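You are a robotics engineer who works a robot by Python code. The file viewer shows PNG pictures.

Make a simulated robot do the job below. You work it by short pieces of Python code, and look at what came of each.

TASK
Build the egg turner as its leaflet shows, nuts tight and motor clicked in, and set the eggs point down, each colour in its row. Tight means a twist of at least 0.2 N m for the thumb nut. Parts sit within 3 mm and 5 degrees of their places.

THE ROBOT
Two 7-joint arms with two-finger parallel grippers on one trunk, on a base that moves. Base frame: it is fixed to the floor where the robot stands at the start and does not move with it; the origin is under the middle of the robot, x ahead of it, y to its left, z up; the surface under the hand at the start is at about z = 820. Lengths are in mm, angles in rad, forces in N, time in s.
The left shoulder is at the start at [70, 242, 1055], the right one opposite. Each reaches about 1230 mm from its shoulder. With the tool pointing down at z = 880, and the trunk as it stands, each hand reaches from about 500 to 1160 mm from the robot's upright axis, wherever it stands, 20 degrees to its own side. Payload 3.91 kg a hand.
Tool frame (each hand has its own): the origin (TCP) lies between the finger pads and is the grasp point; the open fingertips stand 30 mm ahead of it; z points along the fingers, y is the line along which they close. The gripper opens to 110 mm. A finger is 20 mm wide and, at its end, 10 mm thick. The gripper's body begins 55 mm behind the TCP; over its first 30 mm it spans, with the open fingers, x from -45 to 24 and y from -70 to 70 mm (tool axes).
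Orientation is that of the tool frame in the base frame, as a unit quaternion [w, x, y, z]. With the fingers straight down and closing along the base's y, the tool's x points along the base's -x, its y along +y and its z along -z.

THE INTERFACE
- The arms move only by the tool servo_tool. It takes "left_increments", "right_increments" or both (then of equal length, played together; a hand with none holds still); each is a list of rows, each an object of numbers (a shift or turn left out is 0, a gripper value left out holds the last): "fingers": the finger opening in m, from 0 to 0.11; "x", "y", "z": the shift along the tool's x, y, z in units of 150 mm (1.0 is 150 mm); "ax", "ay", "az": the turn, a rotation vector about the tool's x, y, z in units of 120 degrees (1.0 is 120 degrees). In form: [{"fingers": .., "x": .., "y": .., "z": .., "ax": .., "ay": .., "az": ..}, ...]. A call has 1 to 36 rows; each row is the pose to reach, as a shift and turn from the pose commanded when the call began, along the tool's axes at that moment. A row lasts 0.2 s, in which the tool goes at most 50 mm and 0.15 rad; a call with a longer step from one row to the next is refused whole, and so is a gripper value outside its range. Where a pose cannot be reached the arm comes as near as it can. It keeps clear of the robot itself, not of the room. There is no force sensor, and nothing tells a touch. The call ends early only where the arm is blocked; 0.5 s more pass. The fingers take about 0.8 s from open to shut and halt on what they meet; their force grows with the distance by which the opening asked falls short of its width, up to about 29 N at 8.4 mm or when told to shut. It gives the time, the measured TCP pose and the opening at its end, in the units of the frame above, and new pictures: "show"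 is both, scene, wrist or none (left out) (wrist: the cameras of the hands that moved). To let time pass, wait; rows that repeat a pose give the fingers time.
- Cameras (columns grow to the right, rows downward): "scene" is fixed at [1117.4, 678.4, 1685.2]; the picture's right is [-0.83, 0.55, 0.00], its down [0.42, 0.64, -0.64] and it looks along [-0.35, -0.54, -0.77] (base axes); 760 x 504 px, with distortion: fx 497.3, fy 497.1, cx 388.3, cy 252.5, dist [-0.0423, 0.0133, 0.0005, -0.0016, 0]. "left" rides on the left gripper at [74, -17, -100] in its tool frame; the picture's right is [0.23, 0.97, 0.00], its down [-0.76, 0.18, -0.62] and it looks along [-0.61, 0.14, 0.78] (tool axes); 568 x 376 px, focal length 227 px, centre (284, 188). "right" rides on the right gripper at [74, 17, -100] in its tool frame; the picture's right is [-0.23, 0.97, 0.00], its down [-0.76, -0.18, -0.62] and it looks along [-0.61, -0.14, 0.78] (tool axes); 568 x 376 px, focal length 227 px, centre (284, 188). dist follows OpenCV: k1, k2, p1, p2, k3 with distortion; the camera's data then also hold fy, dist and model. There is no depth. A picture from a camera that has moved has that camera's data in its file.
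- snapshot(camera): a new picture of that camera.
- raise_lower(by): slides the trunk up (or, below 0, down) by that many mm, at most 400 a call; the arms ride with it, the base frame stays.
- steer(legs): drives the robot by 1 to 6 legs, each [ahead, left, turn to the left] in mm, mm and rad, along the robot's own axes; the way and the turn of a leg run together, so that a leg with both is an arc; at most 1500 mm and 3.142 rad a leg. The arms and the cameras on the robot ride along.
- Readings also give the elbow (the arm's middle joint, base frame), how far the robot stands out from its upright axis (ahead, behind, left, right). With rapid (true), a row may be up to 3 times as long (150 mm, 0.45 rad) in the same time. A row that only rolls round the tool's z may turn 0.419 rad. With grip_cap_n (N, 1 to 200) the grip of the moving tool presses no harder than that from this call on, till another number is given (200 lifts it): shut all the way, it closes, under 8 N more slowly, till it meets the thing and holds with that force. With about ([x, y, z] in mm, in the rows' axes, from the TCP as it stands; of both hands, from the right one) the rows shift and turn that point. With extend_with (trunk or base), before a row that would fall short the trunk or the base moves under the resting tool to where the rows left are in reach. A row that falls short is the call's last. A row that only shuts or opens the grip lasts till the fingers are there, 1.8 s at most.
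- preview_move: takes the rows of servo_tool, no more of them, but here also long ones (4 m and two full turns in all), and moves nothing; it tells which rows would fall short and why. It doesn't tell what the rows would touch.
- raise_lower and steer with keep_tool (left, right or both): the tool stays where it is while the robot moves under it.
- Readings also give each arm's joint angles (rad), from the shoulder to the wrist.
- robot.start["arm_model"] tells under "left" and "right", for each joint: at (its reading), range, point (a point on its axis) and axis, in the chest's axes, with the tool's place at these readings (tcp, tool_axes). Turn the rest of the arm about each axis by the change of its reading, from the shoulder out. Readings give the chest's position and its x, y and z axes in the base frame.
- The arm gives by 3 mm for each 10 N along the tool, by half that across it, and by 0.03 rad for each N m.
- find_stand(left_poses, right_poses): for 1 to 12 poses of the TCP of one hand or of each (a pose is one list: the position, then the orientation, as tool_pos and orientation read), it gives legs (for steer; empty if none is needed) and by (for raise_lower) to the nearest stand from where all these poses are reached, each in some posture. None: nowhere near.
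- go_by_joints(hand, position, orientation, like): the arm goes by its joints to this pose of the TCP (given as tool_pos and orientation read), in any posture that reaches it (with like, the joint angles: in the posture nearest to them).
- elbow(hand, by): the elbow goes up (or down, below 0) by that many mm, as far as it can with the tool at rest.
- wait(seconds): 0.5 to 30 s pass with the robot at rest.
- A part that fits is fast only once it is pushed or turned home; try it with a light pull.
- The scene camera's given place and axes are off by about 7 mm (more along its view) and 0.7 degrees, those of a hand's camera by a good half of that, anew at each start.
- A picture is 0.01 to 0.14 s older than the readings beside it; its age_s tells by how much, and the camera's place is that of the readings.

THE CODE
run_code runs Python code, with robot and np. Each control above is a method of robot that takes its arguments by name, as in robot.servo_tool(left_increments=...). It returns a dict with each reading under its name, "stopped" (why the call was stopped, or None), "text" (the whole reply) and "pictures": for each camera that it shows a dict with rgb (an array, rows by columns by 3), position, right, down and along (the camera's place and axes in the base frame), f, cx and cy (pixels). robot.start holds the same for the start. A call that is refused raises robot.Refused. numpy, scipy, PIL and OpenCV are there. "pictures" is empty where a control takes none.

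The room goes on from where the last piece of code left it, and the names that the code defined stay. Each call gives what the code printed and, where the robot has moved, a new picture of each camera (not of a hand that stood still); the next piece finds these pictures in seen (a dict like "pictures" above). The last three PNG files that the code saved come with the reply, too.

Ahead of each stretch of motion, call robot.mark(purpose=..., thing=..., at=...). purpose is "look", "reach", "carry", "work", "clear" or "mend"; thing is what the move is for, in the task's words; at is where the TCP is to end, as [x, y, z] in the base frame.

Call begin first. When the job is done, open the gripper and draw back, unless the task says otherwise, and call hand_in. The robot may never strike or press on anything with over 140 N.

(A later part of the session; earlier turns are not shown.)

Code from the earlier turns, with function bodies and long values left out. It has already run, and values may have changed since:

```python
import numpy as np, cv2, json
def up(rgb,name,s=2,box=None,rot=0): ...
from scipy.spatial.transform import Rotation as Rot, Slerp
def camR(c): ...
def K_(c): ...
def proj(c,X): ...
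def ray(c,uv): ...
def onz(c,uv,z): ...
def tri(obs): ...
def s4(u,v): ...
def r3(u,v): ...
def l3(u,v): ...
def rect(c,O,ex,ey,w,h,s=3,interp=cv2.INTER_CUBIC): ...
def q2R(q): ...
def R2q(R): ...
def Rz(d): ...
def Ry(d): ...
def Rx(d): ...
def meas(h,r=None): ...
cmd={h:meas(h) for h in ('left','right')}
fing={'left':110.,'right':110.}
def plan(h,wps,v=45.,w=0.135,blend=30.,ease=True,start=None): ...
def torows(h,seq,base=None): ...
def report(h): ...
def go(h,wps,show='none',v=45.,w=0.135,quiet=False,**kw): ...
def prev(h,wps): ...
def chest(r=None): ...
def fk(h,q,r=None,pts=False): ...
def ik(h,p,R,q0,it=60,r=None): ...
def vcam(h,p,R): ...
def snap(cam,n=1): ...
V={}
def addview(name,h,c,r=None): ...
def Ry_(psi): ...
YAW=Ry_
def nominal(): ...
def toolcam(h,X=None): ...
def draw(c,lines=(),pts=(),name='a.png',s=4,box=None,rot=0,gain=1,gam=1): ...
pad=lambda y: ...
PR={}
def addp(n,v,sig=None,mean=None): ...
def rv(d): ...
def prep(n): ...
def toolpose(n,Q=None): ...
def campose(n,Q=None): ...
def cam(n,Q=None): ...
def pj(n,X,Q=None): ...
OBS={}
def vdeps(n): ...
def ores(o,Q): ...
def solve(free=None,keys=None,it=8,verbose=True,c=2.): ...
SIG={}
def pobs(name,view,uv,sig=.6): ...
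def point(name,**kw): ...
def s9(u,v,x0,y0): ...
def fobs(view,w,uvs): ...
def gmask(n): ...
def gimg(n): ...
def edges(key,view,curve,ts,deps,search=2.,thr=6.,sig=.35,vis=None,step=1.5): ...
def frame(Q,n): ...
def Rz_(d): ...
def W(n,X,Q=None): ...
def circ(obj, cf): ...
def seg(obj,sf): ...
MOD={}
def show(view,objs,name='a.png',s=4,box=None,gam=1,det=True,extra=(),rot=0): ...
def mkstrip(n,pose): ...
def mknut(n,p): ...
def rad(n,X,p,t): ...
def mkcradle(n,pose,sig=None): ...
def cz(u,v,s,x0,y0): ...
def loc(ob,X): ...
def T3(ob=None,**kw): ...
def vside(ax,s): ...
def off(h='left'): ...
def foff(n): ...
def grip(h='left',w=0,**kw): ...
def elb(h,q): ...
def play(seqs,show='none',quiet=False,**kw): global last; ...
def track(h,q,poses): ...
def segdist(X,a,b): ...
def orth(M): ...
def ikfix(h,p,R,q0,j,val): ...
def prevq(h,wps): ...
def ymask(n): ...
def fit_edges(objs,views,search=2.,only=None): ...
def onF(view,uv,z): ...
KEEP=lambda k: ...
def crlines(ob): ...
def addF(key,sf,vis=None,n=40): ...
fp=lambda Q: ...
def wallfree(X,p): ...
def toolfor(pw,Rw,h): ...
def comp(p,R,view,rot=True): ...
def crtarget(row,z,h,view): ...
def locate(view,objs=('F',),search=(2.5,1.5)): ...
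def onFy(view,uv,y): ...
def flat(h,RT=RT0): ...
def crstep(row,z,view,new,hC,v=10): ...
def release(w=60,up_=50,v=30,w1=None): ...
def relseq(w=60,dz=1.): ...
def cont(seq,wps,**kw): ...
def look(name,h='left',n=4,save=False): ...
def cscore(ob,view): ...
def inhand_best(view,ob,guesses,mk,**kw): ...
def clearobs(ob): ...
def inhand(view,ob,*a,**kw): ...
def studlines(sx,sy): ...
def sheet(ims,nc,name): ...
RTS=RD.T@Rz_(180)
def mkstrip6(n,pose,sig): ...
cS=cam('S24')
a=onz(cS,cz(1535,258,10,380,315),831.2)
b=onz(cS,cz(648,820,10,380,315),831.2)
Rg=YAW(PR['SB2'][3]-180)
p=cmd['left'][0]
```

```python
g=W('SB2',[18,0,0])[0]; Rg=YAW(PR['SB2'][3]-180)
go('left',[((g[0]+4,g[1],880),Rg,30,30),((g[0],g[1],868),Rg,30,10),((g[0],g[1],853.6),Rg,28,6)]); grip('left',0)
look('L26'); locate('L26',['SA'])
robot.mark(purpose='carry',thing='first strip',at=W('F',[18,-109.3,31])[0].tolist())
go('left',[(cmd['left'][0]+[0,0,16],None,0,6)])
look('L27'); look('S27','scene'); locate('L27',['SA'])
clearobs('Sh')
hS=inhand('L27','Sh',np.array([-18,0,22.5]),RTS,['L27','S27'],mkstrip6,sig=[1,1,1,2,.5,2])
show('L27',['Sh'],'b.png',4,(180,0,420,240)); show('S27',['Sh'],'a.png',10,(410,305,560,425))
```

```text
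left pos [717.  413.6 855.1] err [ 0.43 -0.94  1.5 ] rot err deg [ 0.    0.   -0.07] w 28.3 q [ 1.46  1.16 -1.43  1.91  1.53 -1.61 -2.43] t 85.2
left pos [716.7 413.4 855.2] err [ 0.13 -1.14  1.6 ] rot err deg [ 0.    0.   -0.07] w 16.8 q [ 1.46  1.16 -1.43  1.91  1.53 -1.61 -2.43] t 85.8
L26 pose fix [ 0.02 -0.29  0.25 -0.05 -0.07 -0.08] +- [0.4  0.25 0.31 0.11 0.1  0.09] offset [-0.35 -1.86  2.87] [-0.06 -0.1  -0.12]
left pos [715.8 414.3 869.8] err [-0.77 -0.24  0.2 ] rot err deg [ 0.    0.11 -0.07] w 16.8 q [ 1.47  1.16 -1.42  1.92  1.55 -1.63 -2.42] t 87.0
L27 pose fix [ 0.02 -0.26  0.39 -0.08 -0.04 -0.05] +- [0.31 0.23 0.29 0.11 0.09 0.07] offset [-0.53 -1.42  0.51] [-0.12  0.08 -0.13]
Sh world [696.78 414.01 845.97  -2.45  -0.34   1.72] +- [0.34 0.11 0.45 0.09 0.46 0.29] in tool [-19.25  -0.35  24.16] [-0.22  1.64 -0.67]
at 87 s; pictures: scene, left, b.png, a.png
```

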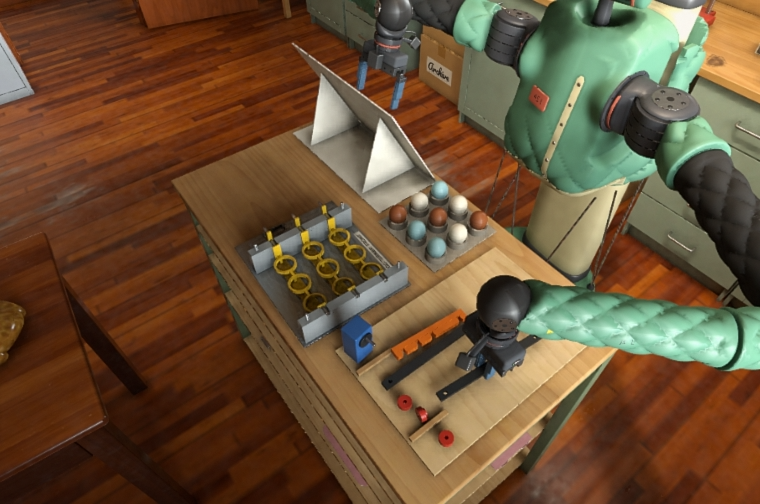

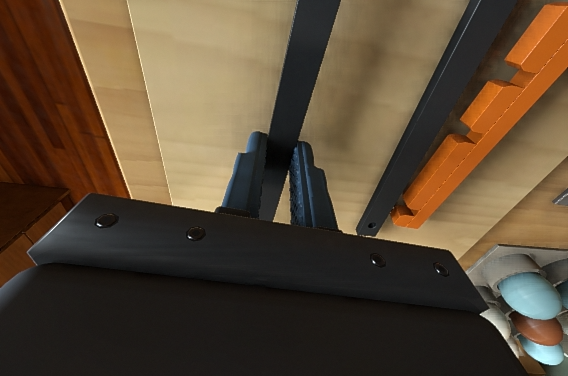

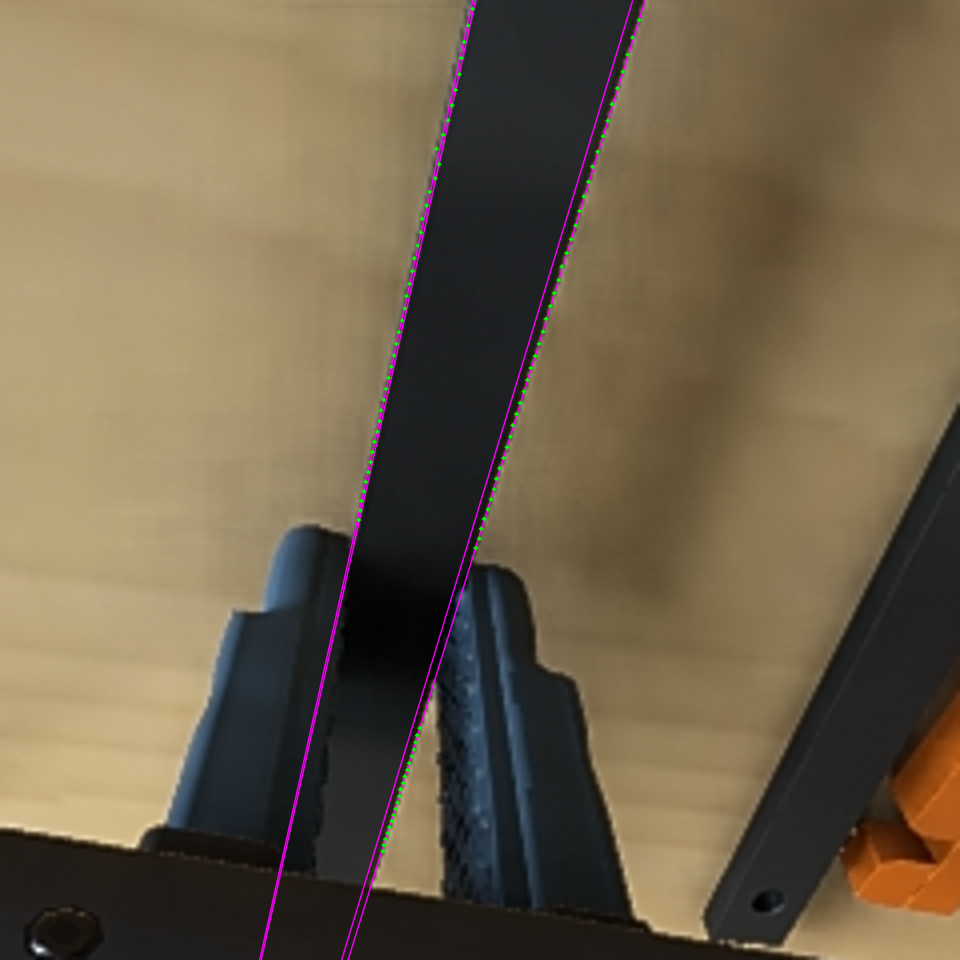

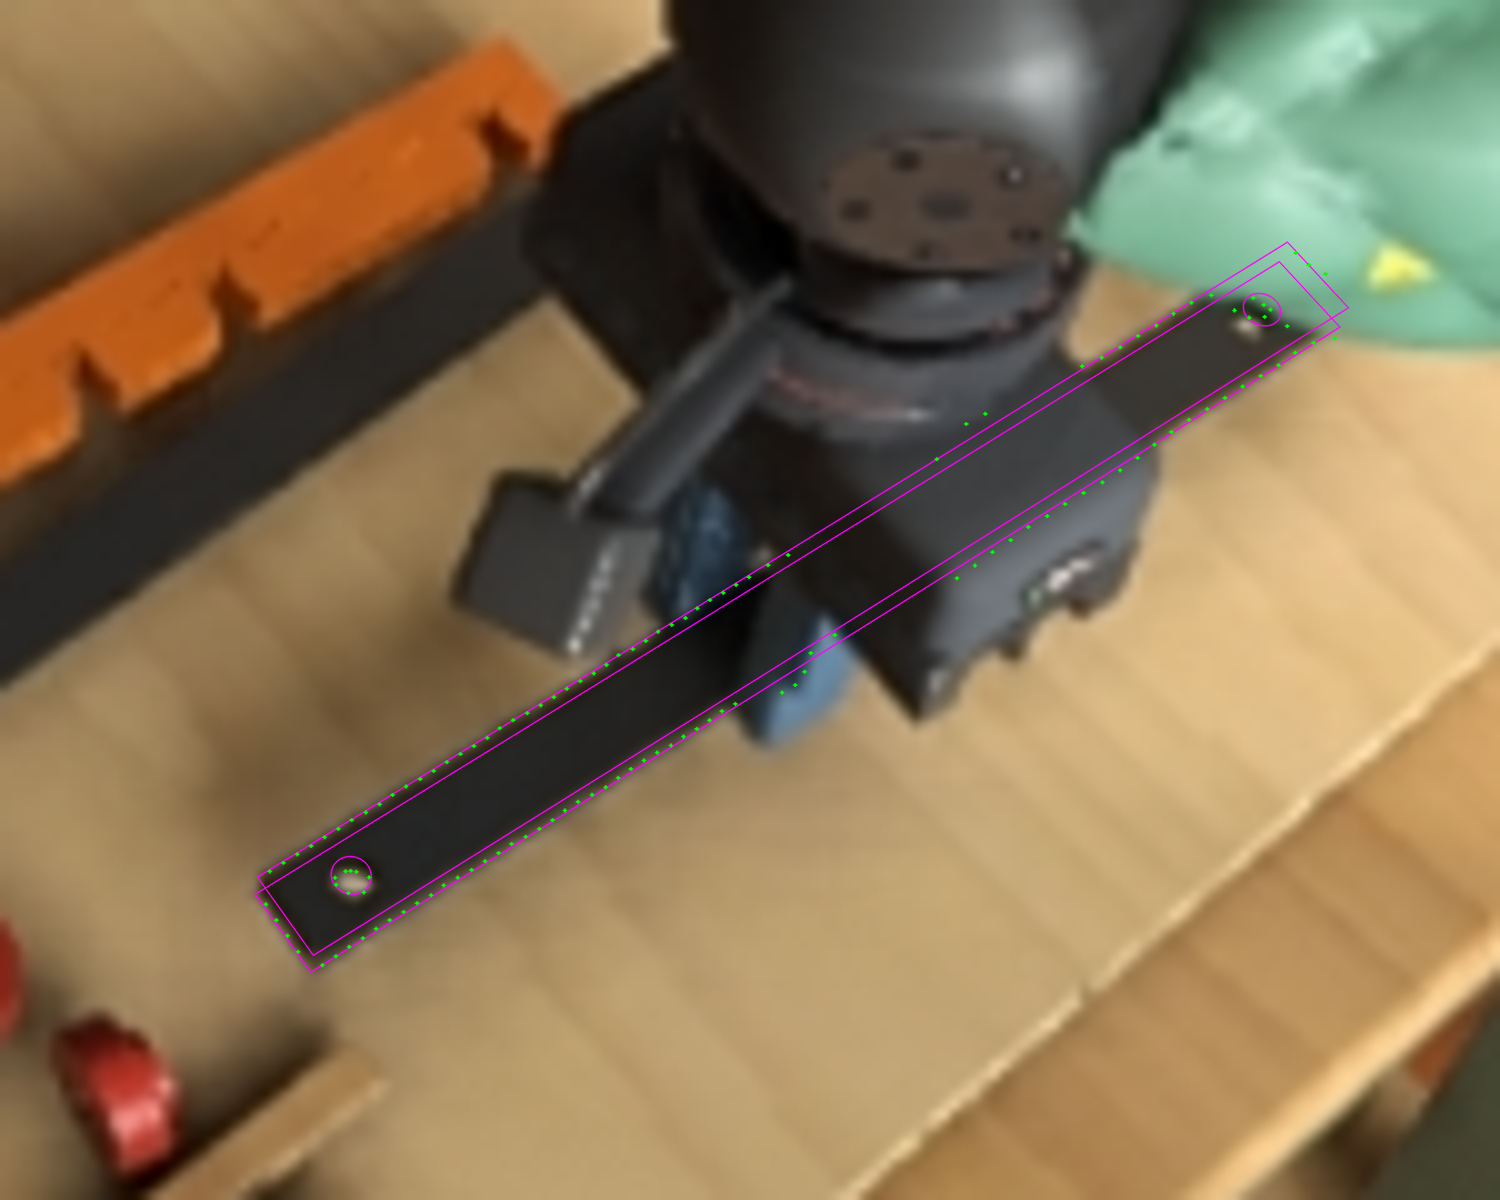

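```python
def spot(view,uv,r=3):
    g=V[view]['c']['rgb'].astype(float).sum(2); u,v=int(round(uv[0])),int(round(uv[1])); P_=g[v-r:v+r+1,u-r:u+r+1]; w=np.clip(P_-np.median(P_)-.2*(P_.max()-np.median(P_)),0,None)
    yy,xx=np.mgrid[-r:r+1,-r:r+1]; return np.array([u+(w*xx).sum()/w.sum(),v+(w*yy).sum()/w.sum()])
last=robot.wait(seconds=2); report('left')
look('L28'); look('S28','scene')
for v in('S27','S28'): print(spot(v,cz(352,883,10,410,305),2),spot(v,cz(1245,327,10,410,305),1))
def stripfit(ob,lv,sv,h0,spots=(),scene_t=(0,1),sig=[1,1,1,2,.5,2]):
    h=inhand(lv,ob,*h0,[lv],mkstrip6,sig=sig)
    for s in (2,1.5):
        fit_edges([ob],[lv],s)
        for key,cv,ts,deps,vis in MOD[ob]:
            if key[0] in('l','lb'): edges((ob,key),sv,cv,ts[[any(a<t<b for a,b in scene_t) for t in ts]],deps,search=s,vis=vis)
            if key in(('e',1),('eb',1)): edges((ob,key),sv,cv,ts,deps,search=s,vis=vis)
        for sg,uv in spots: OBS[('e',(ob,('spot',sg)),sv)]=dict(view=sv,deps=vdeps(sv)+[ob],fn=lambda Q,sg=sg:W(ob,[sg*109.9,0,-3.5],Q),uv=np.array([uv]),nrm=None,sig=.2)
        solve(free=[ob],keys=lambda k:k[0]=='e' and k[1][0]==ob,verbose=False)
    for k in OBS:
        if k[0]=='e' and k[1][0]==ob: OBS[k]['tmp']=True
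    p,R=toolpose(lv); o,Ro=frame(PR,ob); pt=R.T@(o-p); Rt=R.T@Ro
    print('->',PR[ob],'+-',SIG[ob],'in tool',pt,np.degrees(Rot.from_matrix(RTS.T@Rt).as_rotvec())); return pt,Rt
for lv,sv in(('L27','S27'),('L28','S28')):
    locate(lv,['SA'])
    hS=stripfit('Sh',lv,sv,(np.array([-18,0,24.]),RTS),[(1,spot(sv,cz(352,883,10,410,305),2)),(-1,spot(sv,cz(1245,327,10,410,305),1))],[(.08,.17),(.63,1)])
show('S28',['Sh'],'a.png',10,(410,305,560,425))
```

```text
left pos [715.8 414.2 869.7] err [-0.77 -0.34  0.1 ] rot err deg [ 0.    0.11 -0.07] w 16.8 q [ 1.47  1.16 -1.42  1.92  1.55 -1.63 -2.42] t 89.0
[444.81 392.84] [534.26 337.  ]
[444.92 392.91] [534.22 337.  ]
L27 pose fix [ 0.02 -0.25  0.39 -0.08 -0.04 -0.05] +- [0.31 0.23 0.29 0.11 0.09 0.07] offset [-0.53 -1.42  0.51] [-0.12  0.08 -0.12]
Sh world [698.02 413.92 845.96  -2.49  -0.14   2.24] +- [1.   0.16 0.81 0.15 0.49 0.81] in tool [-18.    -0.29  24.18] [-0.01  2.16 -0.71]
-> [696.96 413.68 844.87  -2.06  -0.38   0.33] +- [0.31 0.11 0.44 0.08 0.46 0.26] in tool [-19.05  -0.02  25.27] [-0.26  0.25 -0.29]
L28 pose fix [ 0.03 -0.27  0.37 -0.07 -0.04 -0.06] +- [0.31 0.23 0.3  0.11 0.09 0.07] offset [-0.52 -1.49  0.39] [-0.12  0.08 -0.14]
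Sh world [698.03 413.88 845.91  -2.53  -0.12   2.51] +- [1.   0.16 0.81 0.15 0.49 0.8 ] in tool [-18.    -0.32  24.1 ] [ 0.01  2.44 -0.74]
-> [696.88 413.6  844.62  -2.06  -0.31   0.38] +- [0.33 0.11 0.45 0.08 0.46 0.27] in tool [-19.14  -0.01  25.4 ] [-0.19  0.31 -0.28]
at 89 s; pictures: scene, a.png
```

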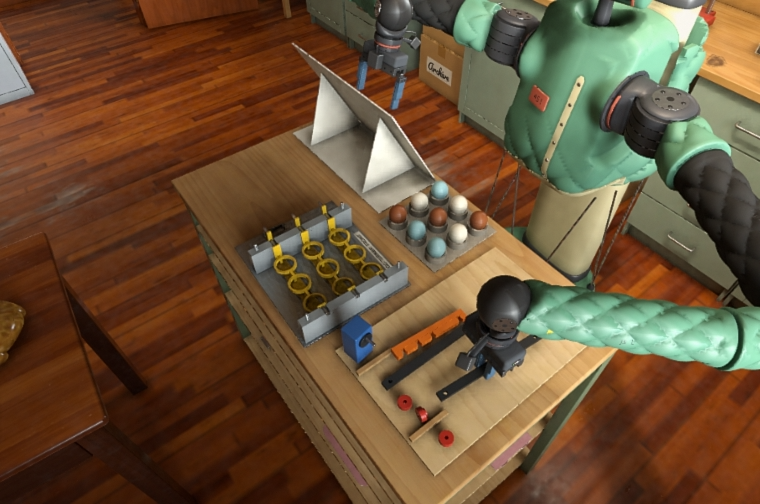

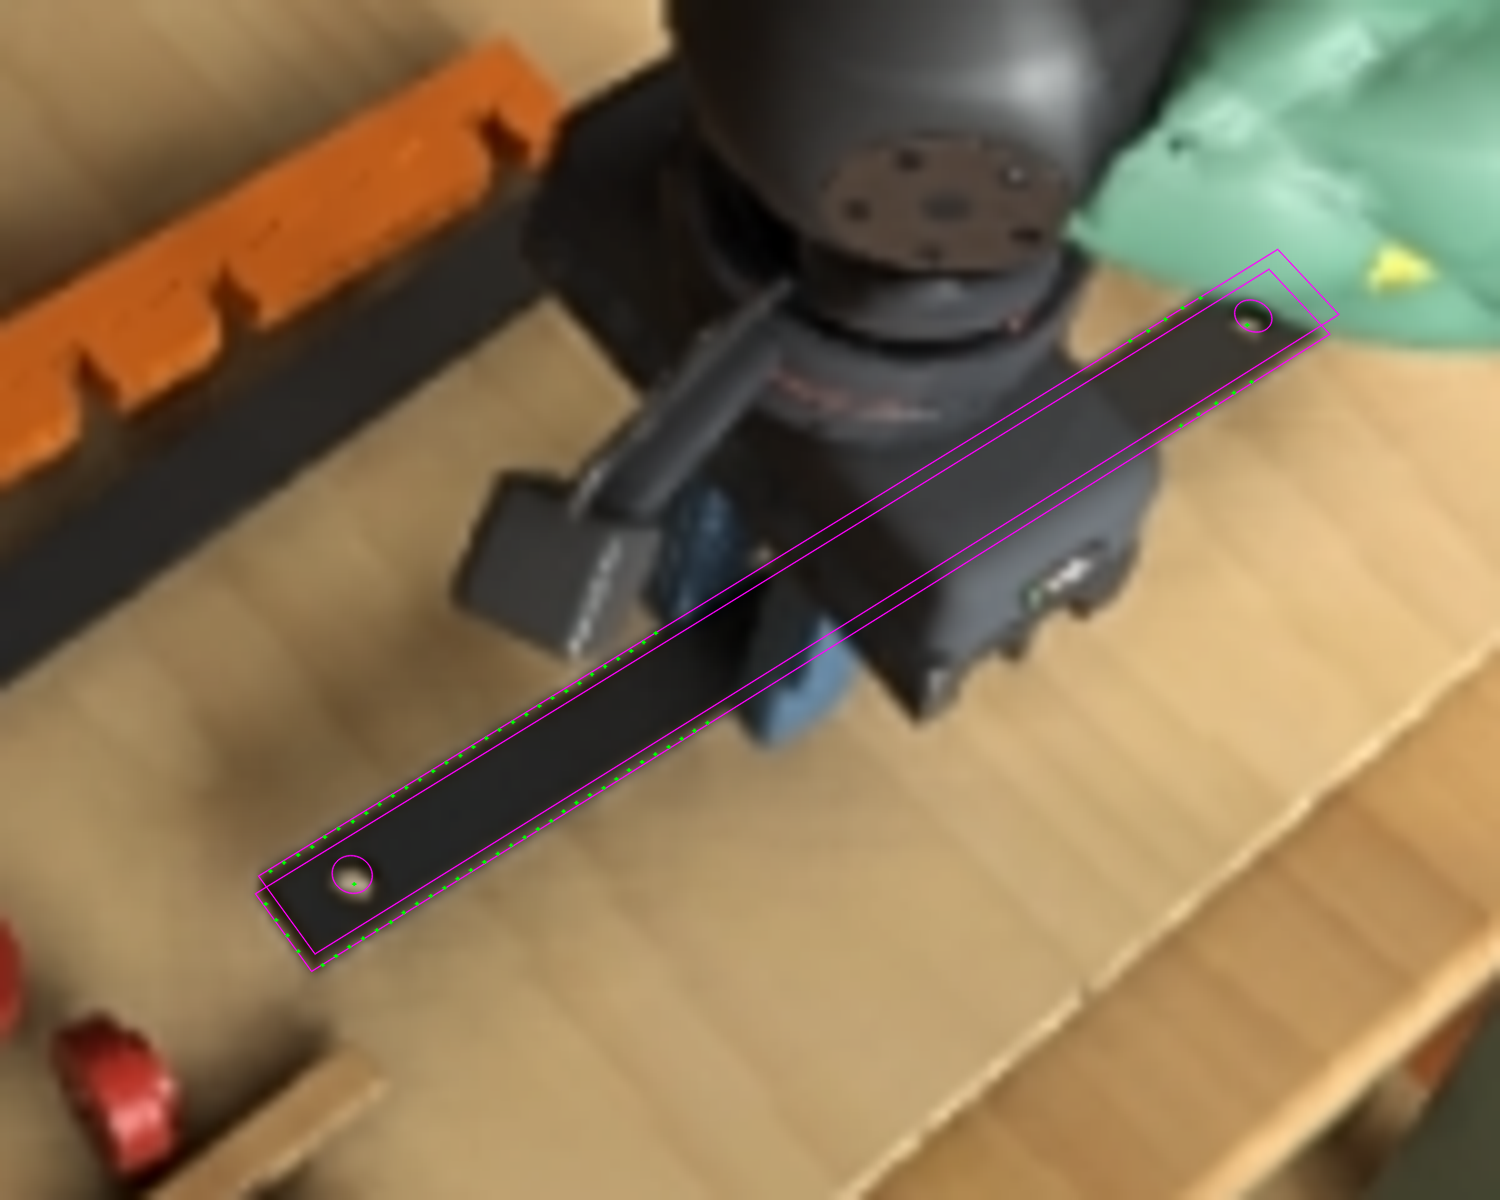

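```python
def plan(h,wps,v=45.,w=0.135,blend=None,ease=True,start=None,win=2.4):
    p0,R0_=start[:2] if start else cmd[h]; f0=start[2] if start else fing[h]
    ps=[np.array(p0,float)];Rs=[R0_];fs=[f0];vs=[]
    for wp in wps:
        ps.append(ps[-1] if wp[0] is None else np.array(wp[0],float)); Rs.append(Rs[-1] if wp[1] is None else wp[1]); fs.append(fs[-1] if len(wp)<3 or wp[2] is None else wp[2]); vs.append(wp[3] if len(wp)>3 else v)
    T=[0]
    for i in range(1,len(ps)):
        r_=Rot.from_matrix(Rs[i-1].T@Rs[i]).as_rotvec()
        T.append(T[-1]+max(np.linalg.norm(ps[i]-ps[i-1])/vs[i-1],np.linalg.norm(r_)/w,abs(fs[i]-fs[i-1])/30,1e-3))
    T=np.array(T); sl=Slerp(T,Rot.from_matrix(np.array(Rs))); ps=np.array(ps); tot=T[-1]
    win=min(win,tot*.6) if ease else 0.
    n=int(np.ceil(tot+win-1e-6)); out=[]
    for t in np.arange(1,n+1)/n*(tot+win):
        tt=np.clip(t-np.linspace(0,win,13),0,tot)
        out.append((np.array([np.interp(tt,T,ps[:,k]).mean() for k in range(3)]),sl(tt).mean().as_matrix(),float(np.interp(tt,T,fs).mean())))
    out[-1]=(ps[-1].copy(),Rs[-1],float(fs[-1])); return out
hS=(np.array([-18.4,0,25.]),RTS@Rz_(-.25))
def sttarget(side,z,h,view=None):
    p,R=toolfor(W('F',[0,side*109.35,z])[0],Rz_(PR['F'][3]),h)
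    return comp(p,R,view) if view else (p,R)
pt,Rt=sttarget(-1,31,hS); p=cmd['left'][0]; print(pt)
go('left',[(p+[5,-10,50],None,0,20),((760,290,968),None,0,30),(pt+[-6,25,30],Rt,0,32),(pt+[0,0,10],Rt,0,14),(pt,Rt,0,5)])
look('L29'); look('S29','scene',n=8)
show('L29',['F'],'b.png',3,(0,0,568,260),det=False); show('S29',[],'a.png',12,(228,175,358,275),det=False)
```

```text
[864.85 -67.66 937.27]
left pos [863.7 -67.1 937.8] err [-1.15  0.56  0.53] rot err deg [-0.    0.11  0.08] w 16.8 q [ 1.59  0.29 -1.43  1.39  1.55 -1.71 -2.  ] t 95.0
at 95 s; pictures: scene, left, b.png, a.png
```

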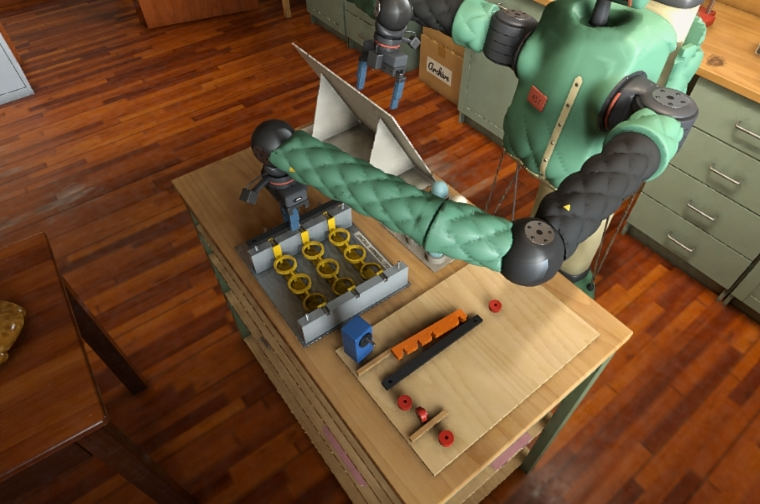

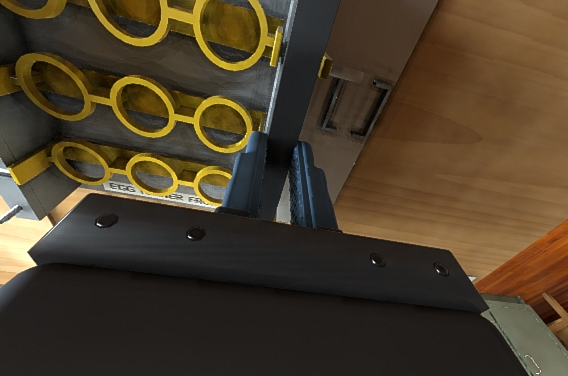

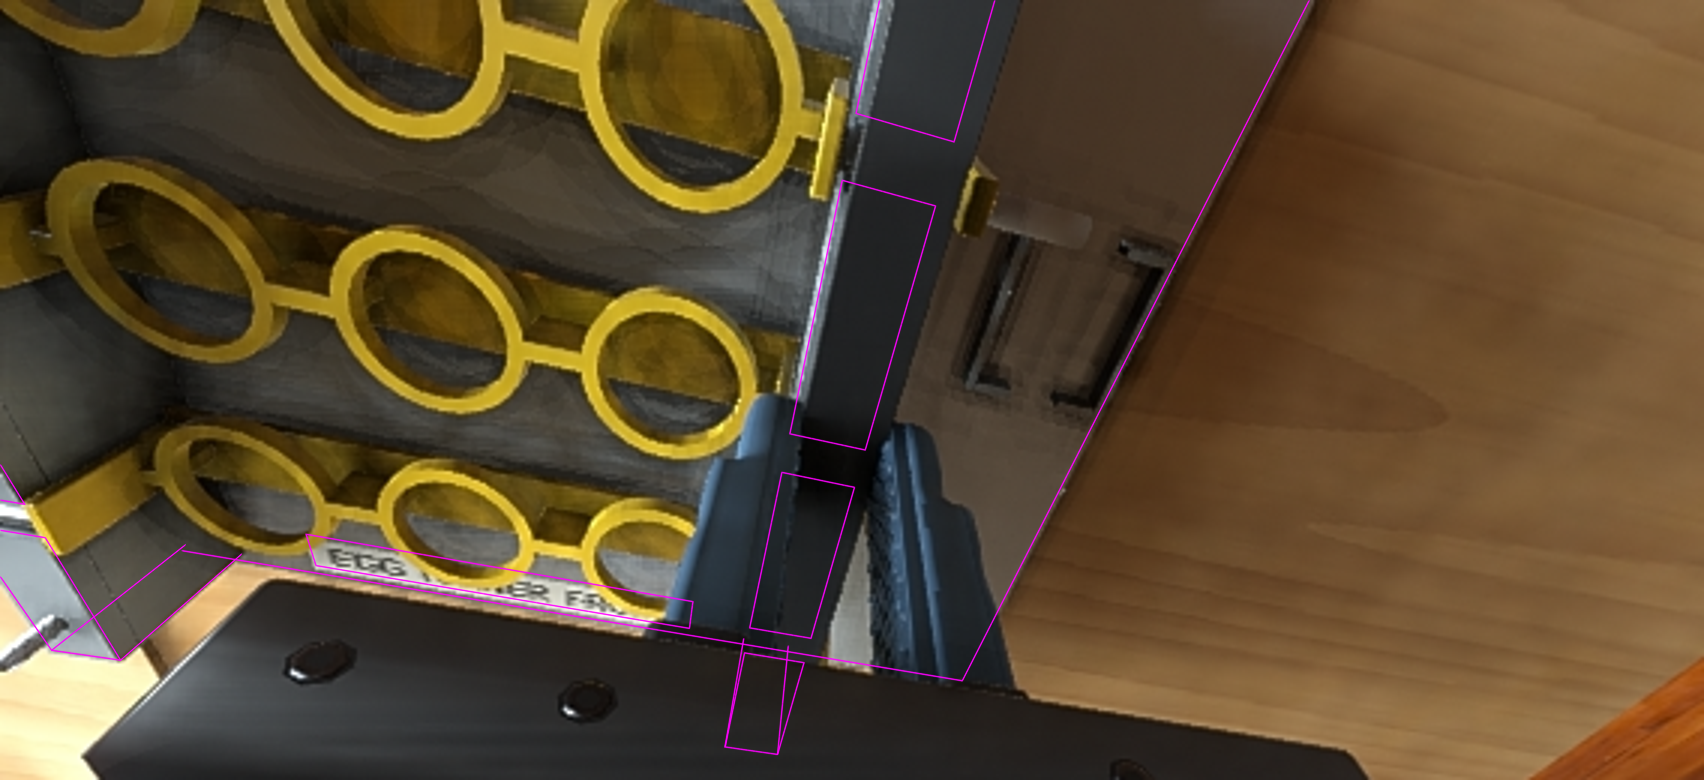

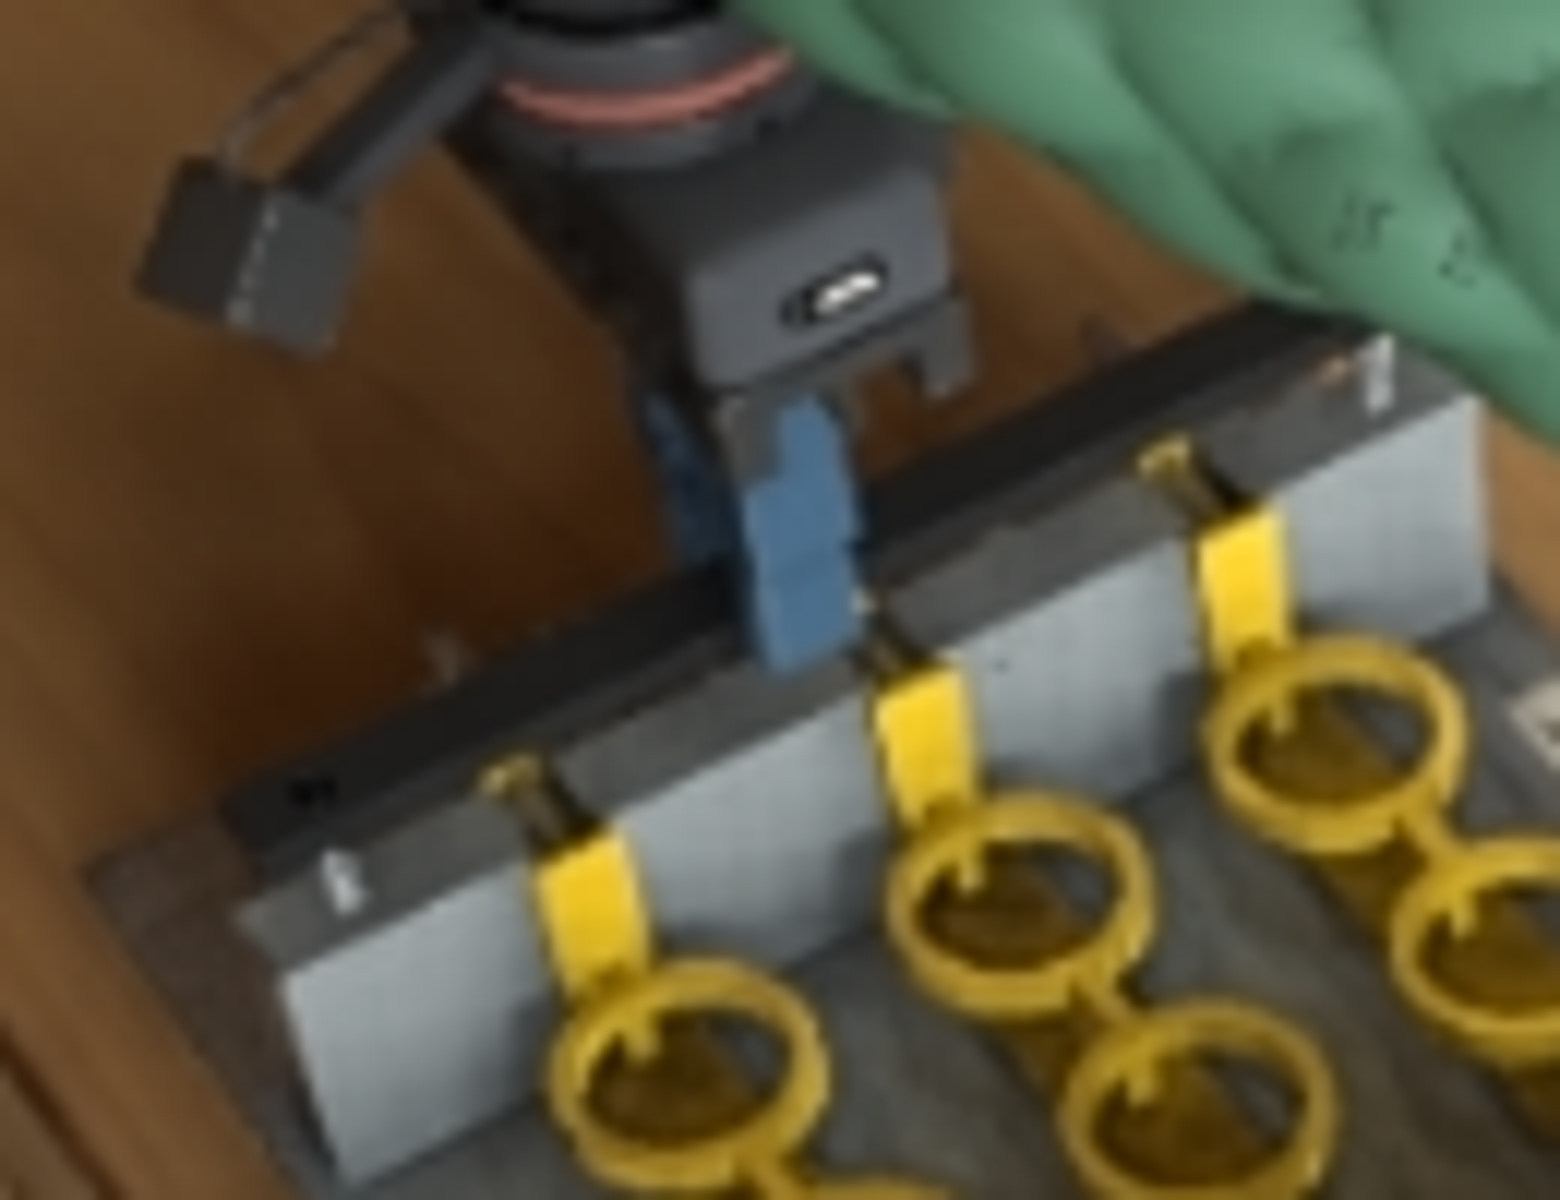

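```python
def maskbox(view,ob,lo,hi,pad=2):
    m=gmask(view); V[view].setdefault('mask0',m.copy()); X=W(ob,[[x,y,z] for x in np.linspace(lo[0],hi[0],12) for y in(lo[1],hi[1]) for z in(lo[2],hi[2])])
    p,R=campose(view); X=X[((X-p)@R[:,2])>15]
    mm=np.zeros_like(m); cv2.fillConvexPoly(mm,cv2.convexHull(np.round(pj(view,X)).astype(np.int32)),1)
    if pad: mm=cv2.dilate(mm,np.ones((2*pad+1,2*pad+1),np.uint8))
    V[view]['mask']=m*(1-mm)
def unmask(view):
    if 'mask0' in V[view]: V[view]['mask']=V[view]['mask0'].copy()
for n,row in(('CA',1),('CB',0),('CC',-1)):
    clearobs(n); mkcradle(n,[*W('F',[70*row,0,-28.2])[0],PR['F'][3]-90,0,0],[1.5,1.5,1,.5,2,.3])
CR=['CA','CB','CC']
def place(ob,view,h,mk,sig=[1,1,1,1,1,1]):
    p,R=toolpose(view); Rw=R@h[1]; yaw=np.degrees(np.arctan2(Rw[1,0],Rw[0,0])); t=np.degrees(Rot.from_matrix(Rz_(yaw).T@Rw).as_rotvec())
    mk(ob,[*(p+R@h[0]),yaw,t[0],t[1]],sig)
clearobs('Sh'); place('Sh','L29',hS,mkstrip6); maskbox('L29','Sh',(-125,-9,-7),(125,9,0),1)
for s in(2.5,1.5,1.2):
    fit_edges(CR+['F'],['L24','L29'],s); fit_edges(CR,['S22'],s); solve(free=CR+['dL24','dL29'],keys=KEEP,verbose=False)
solve(keys=KEEP,verbose=False,it=3)
for n in['Xleft','F','fx']+CR+['dL24','dL29']: print(n,PR[n],SIG[n], loc('F',PR[n][:3]) if n in CR else '')
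print(foff('L29'))
unmask('L29')
h=inhand('L29','Sh',*hS,['L29'],mkstrip6,sig=[.01,1,.3,2,.3,.3],search=(1.5,1))
def holes(ob): return loc('F',W(ob,[[110,0,0],[-110,0,0]]))
print(holes('Sh'))
show('L29',['F','Sh']+CR,'b.png',4,(0,0,440,240)); show('S29',['Sh'],'a.png',20,(238,222,298,262),det=False,extra=studlines(1,-1),gam=.5)
```

```text
Xleft [-2.22  3.45 -0.28 -0.13  0.02 -0.2 ] [0.14 0.16 0.31 0.03 0.03 0.04] 
F [842.07  40.92 881.67   2.17] [0.14 0.15 0.32 0.03] 
fx [109.44   9.86 127.41  69.95   5.89  56.96 110.    17.     2.5 ] [0.08 0.02 0.1  0.08 0.05 4.   2.   4.   1.  ] 
CA [912.4   44.19 852.97 -87.84  -0.29  -0.02] [0.16 0.18 0.34 0.05 0.22 0.09] [ 70.41   0.6  -28.71]
CB [842.17  41.06 853.15 -87.89  -0.29  -0.04] [0.16 0.17 0.33 0.06 0.16 0.09] [  0.11   0.14 -28.52]
CC [772.18  38.86 853.15 -87.66  -0.25  -0.06] [0.19 0.17 0.34 0.09 0.2  0.11] [-69.91   0.59 -28.52]
dL24 [-0.13  0.07 -0.83 -0.08  0.03  0.03] [0.21 0.21 0.19 0.06 0.06 0.04] 
dL29 [ 0.84  0.26 -0.55 -0.   -0.06  0.08] [0.21 0.2  0.2  0.06 0.06 0.04] 
(array([-0.03,  0.11,  0.05]), array([-0.02,  0.06,  0.11]))
Sh world [846.41 -68.3  912.09   2.11  -0.18   0.41] +- [0.01 0.1  0.28 0.09 0.29 0.27] in tool [-18.4   -0.08  25.24] [-0.16  0.35 -0.19]
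[[ 110.2  -109.42   29.63]
 [-109.8  -109.19   31.2 ]]
at 95 s; pictures: b.png, a.png
```

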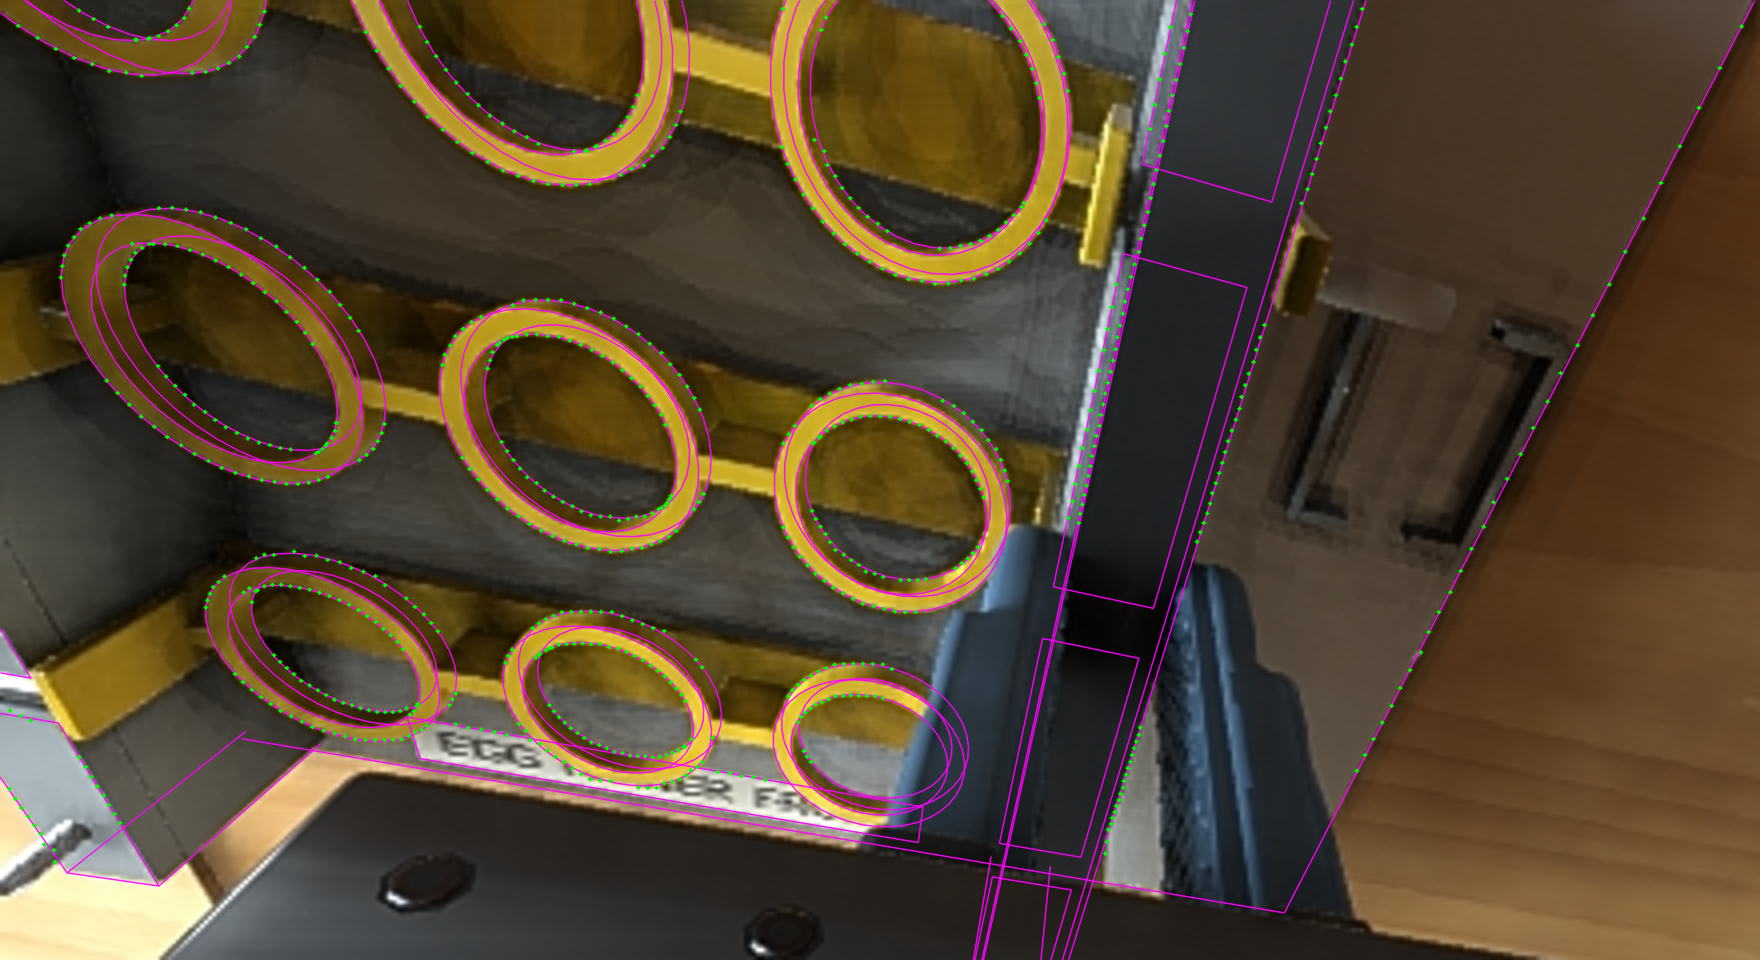

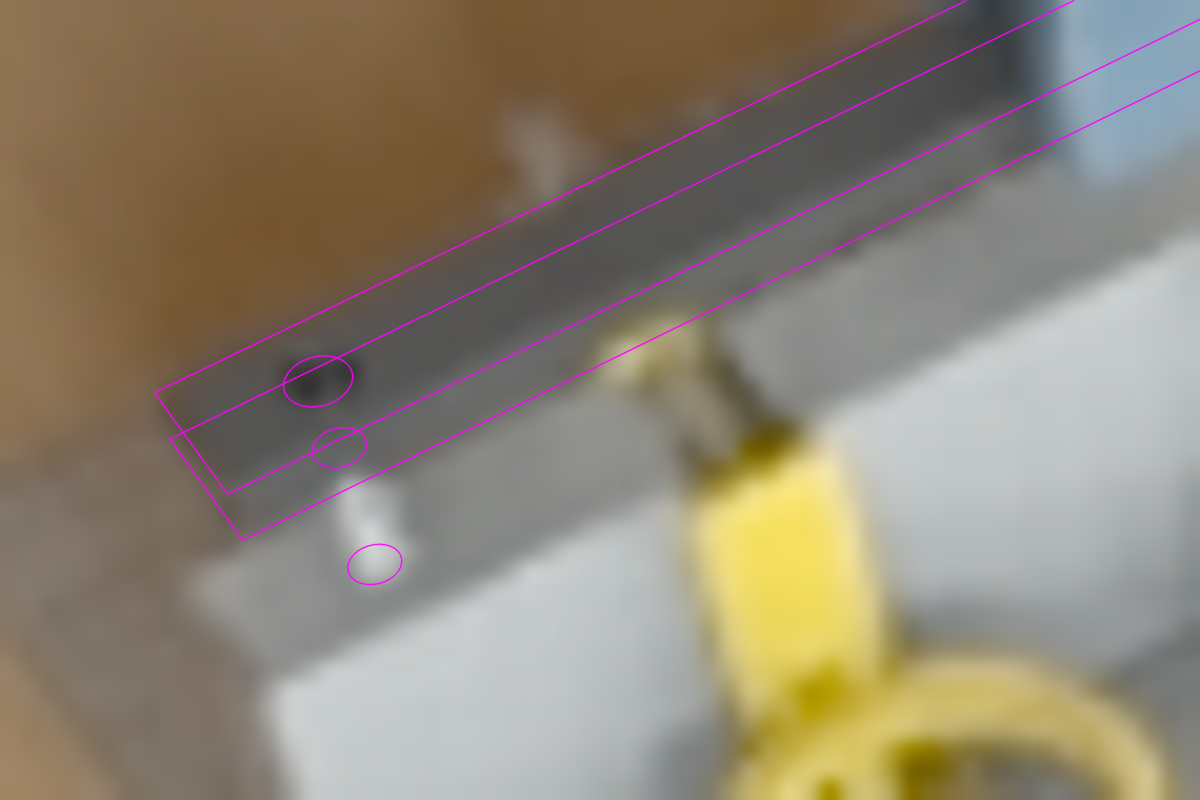

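```python
def stcheck(new,h0,sv=None,land=None):
    look(new); clearobs('Sh'); place('Sh',new,h0,mkstrip6); maskbox(new,'Sh',(-125,-9,-7),(125,9,0),1)
    locate(new,land or CR+['F'],(2.5,1.5,1.2)); unmask(new)
    h=inhand(new,'Sh',*h0,[new],mkstrip6,sig=[.01,1,1,2,.3,1],search=(2,1.5,1)); print(holes('Sh'))
    if sv: look(sv,'scene',n=6)
    return h
p,R=cmd['left']; go('left',[(p+[0,0,-11],R,0,2.2)])
h=stcheck('L30',hS,'S30')
show('S30',['Sh'],'a.png',12,(228,185,368,275),det=False,gam=.7)
```

```text
left pos [864.3 -67.1 925.7] err [-0.55  0.56 -0.57] rot err deg [0.11 0.12 0.08] w 16.8 q [ 1.57  0.29 -1.43  1.39  1.54 -1.7  -2.  ] t 96.8
L30 pose fix [ 0.54 -1.02  0.49 -0.03 -0.04  0.02] +- [0.08 0.06 0.09 0.03 0.04 0.02] offset [ 0.42 -0.53 -0.83] [0.   0.13 0.05]
Sh world [846.82 -68.98 899.95   1.97  -0.02   1.22] +- [0.01 0.14 0.73 0.12 0.3  0.65] in tool [-18.4   -0.02  25.52] [-0.03  1.09 -0.28]
[[ 110.56 -110.39   15.94]
 [-109.39 -109.61   20.62]]
at 97 s; pictures: scene, left, a.png
```

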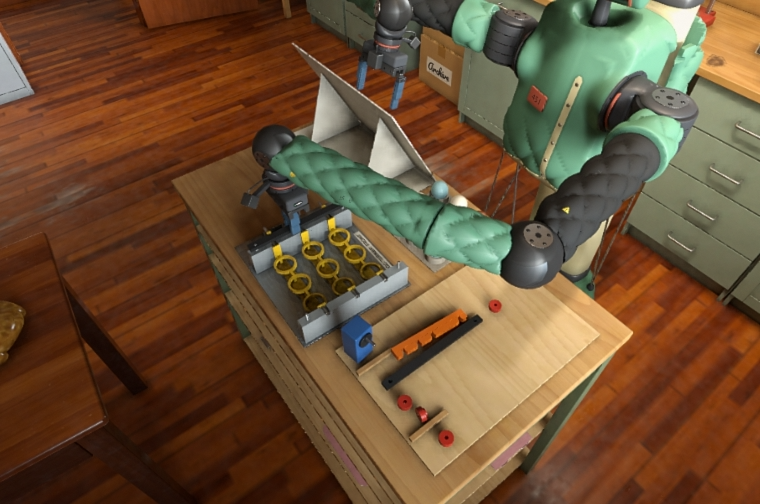

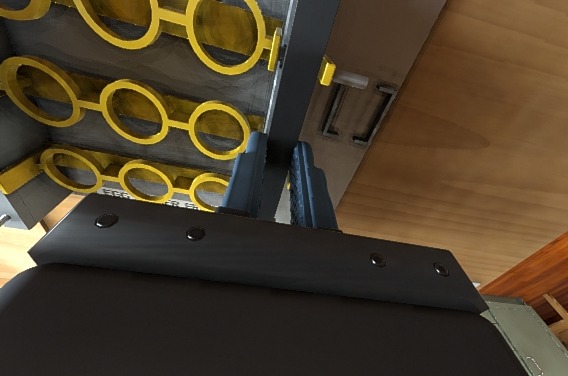

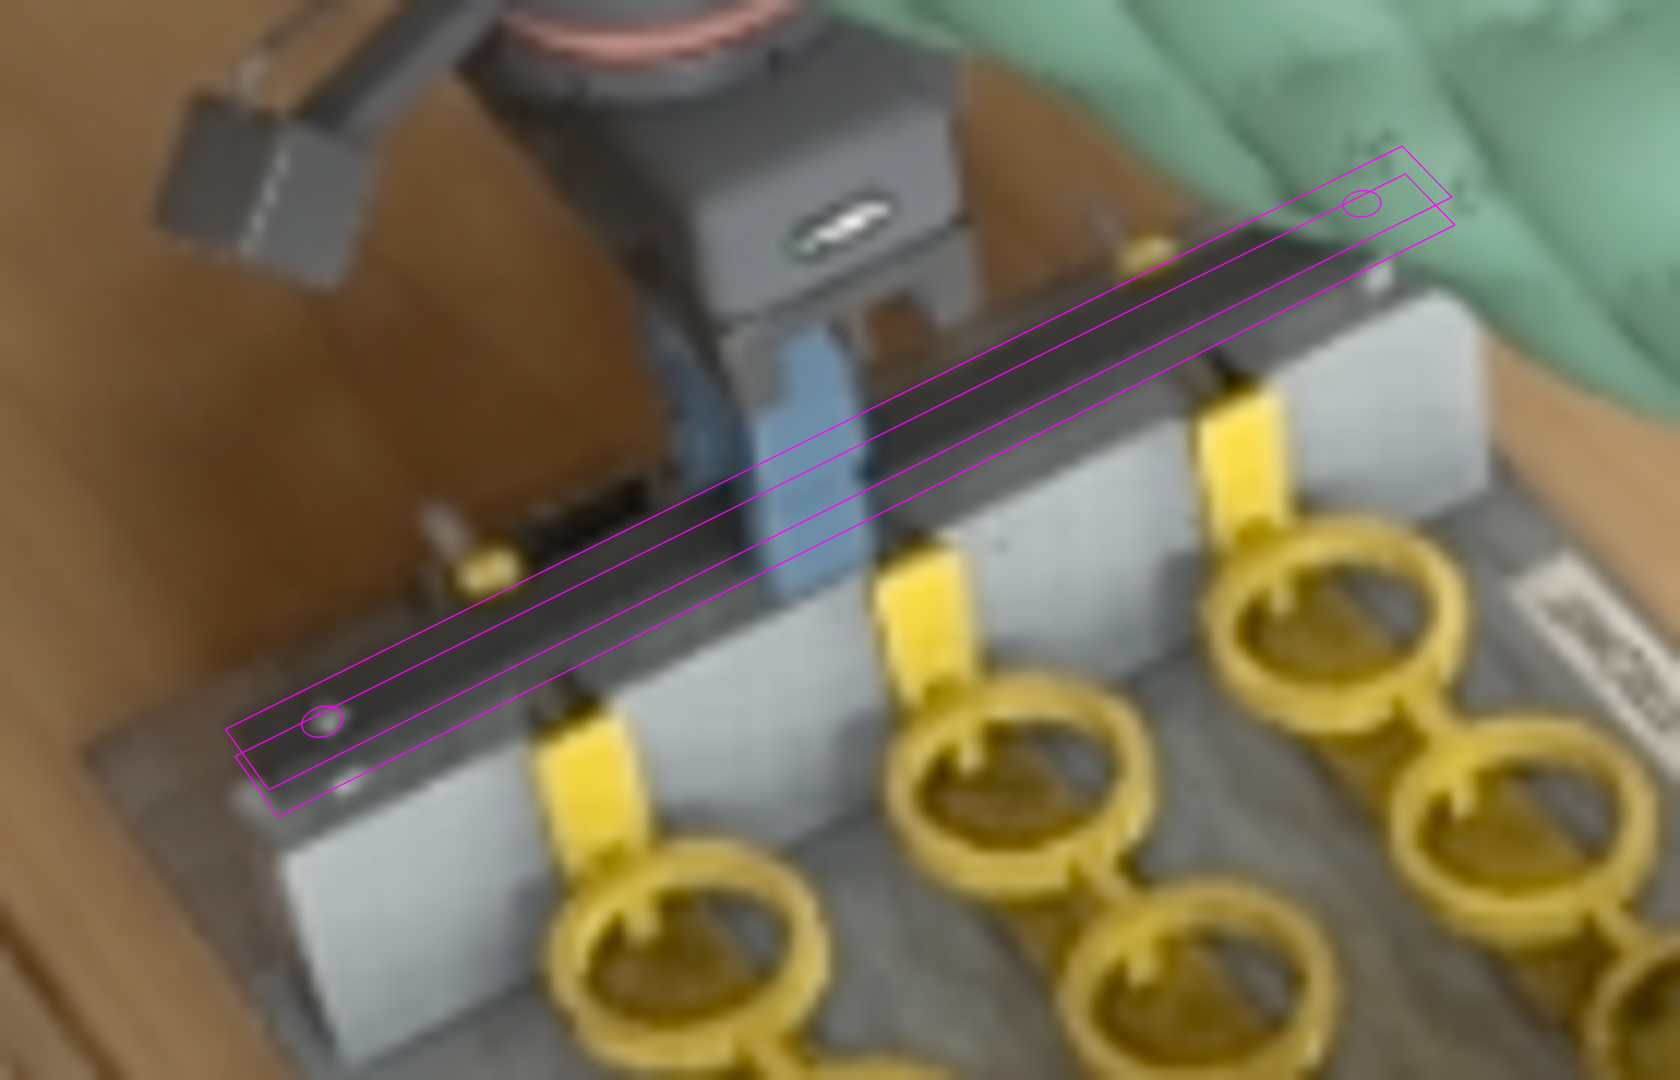

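```python
p,R=cmd['left']; go('left',[(p+[0,.4,-11.8],R,0,3)])
h=stcheck('L31',hS,'S31')
show('S31',['Sh'],'a.png',12,(228,185,368,275),det=False,gam=.7)
```

```text
left pos [864.5 -66.3 914.8] err [-0.35  0.96  0.33] rot err deg [ 0.   -0.11 -0.04] w 16.8 q [ 1.56  0.29 -1.44  1.4   1.53 -1.69 -2.  ] t 98.5
L31 pose fix [ 0.58 -0.57 -0.08 -0.08  0.03  0.09] +- [0.08 0.06 0.08 0.03 0.04 0.02] offset [ 0.39 -0.05  0.22] [-0.05 -0.08  0.07]
Sh world [846.89 -67.78 891.     2.52   0.03  -1.46] +- [0.01 0.15 0.73 0.12 0.3  0.64] in tool [-18.38  -0.36  23.66] [ 0.09 -1.38  0.25]
[[ 110.66 -108.15   12.12]
 [-109.26 -109.47    6.52]]
at 99 s; pictures: scene, left, a.png
```

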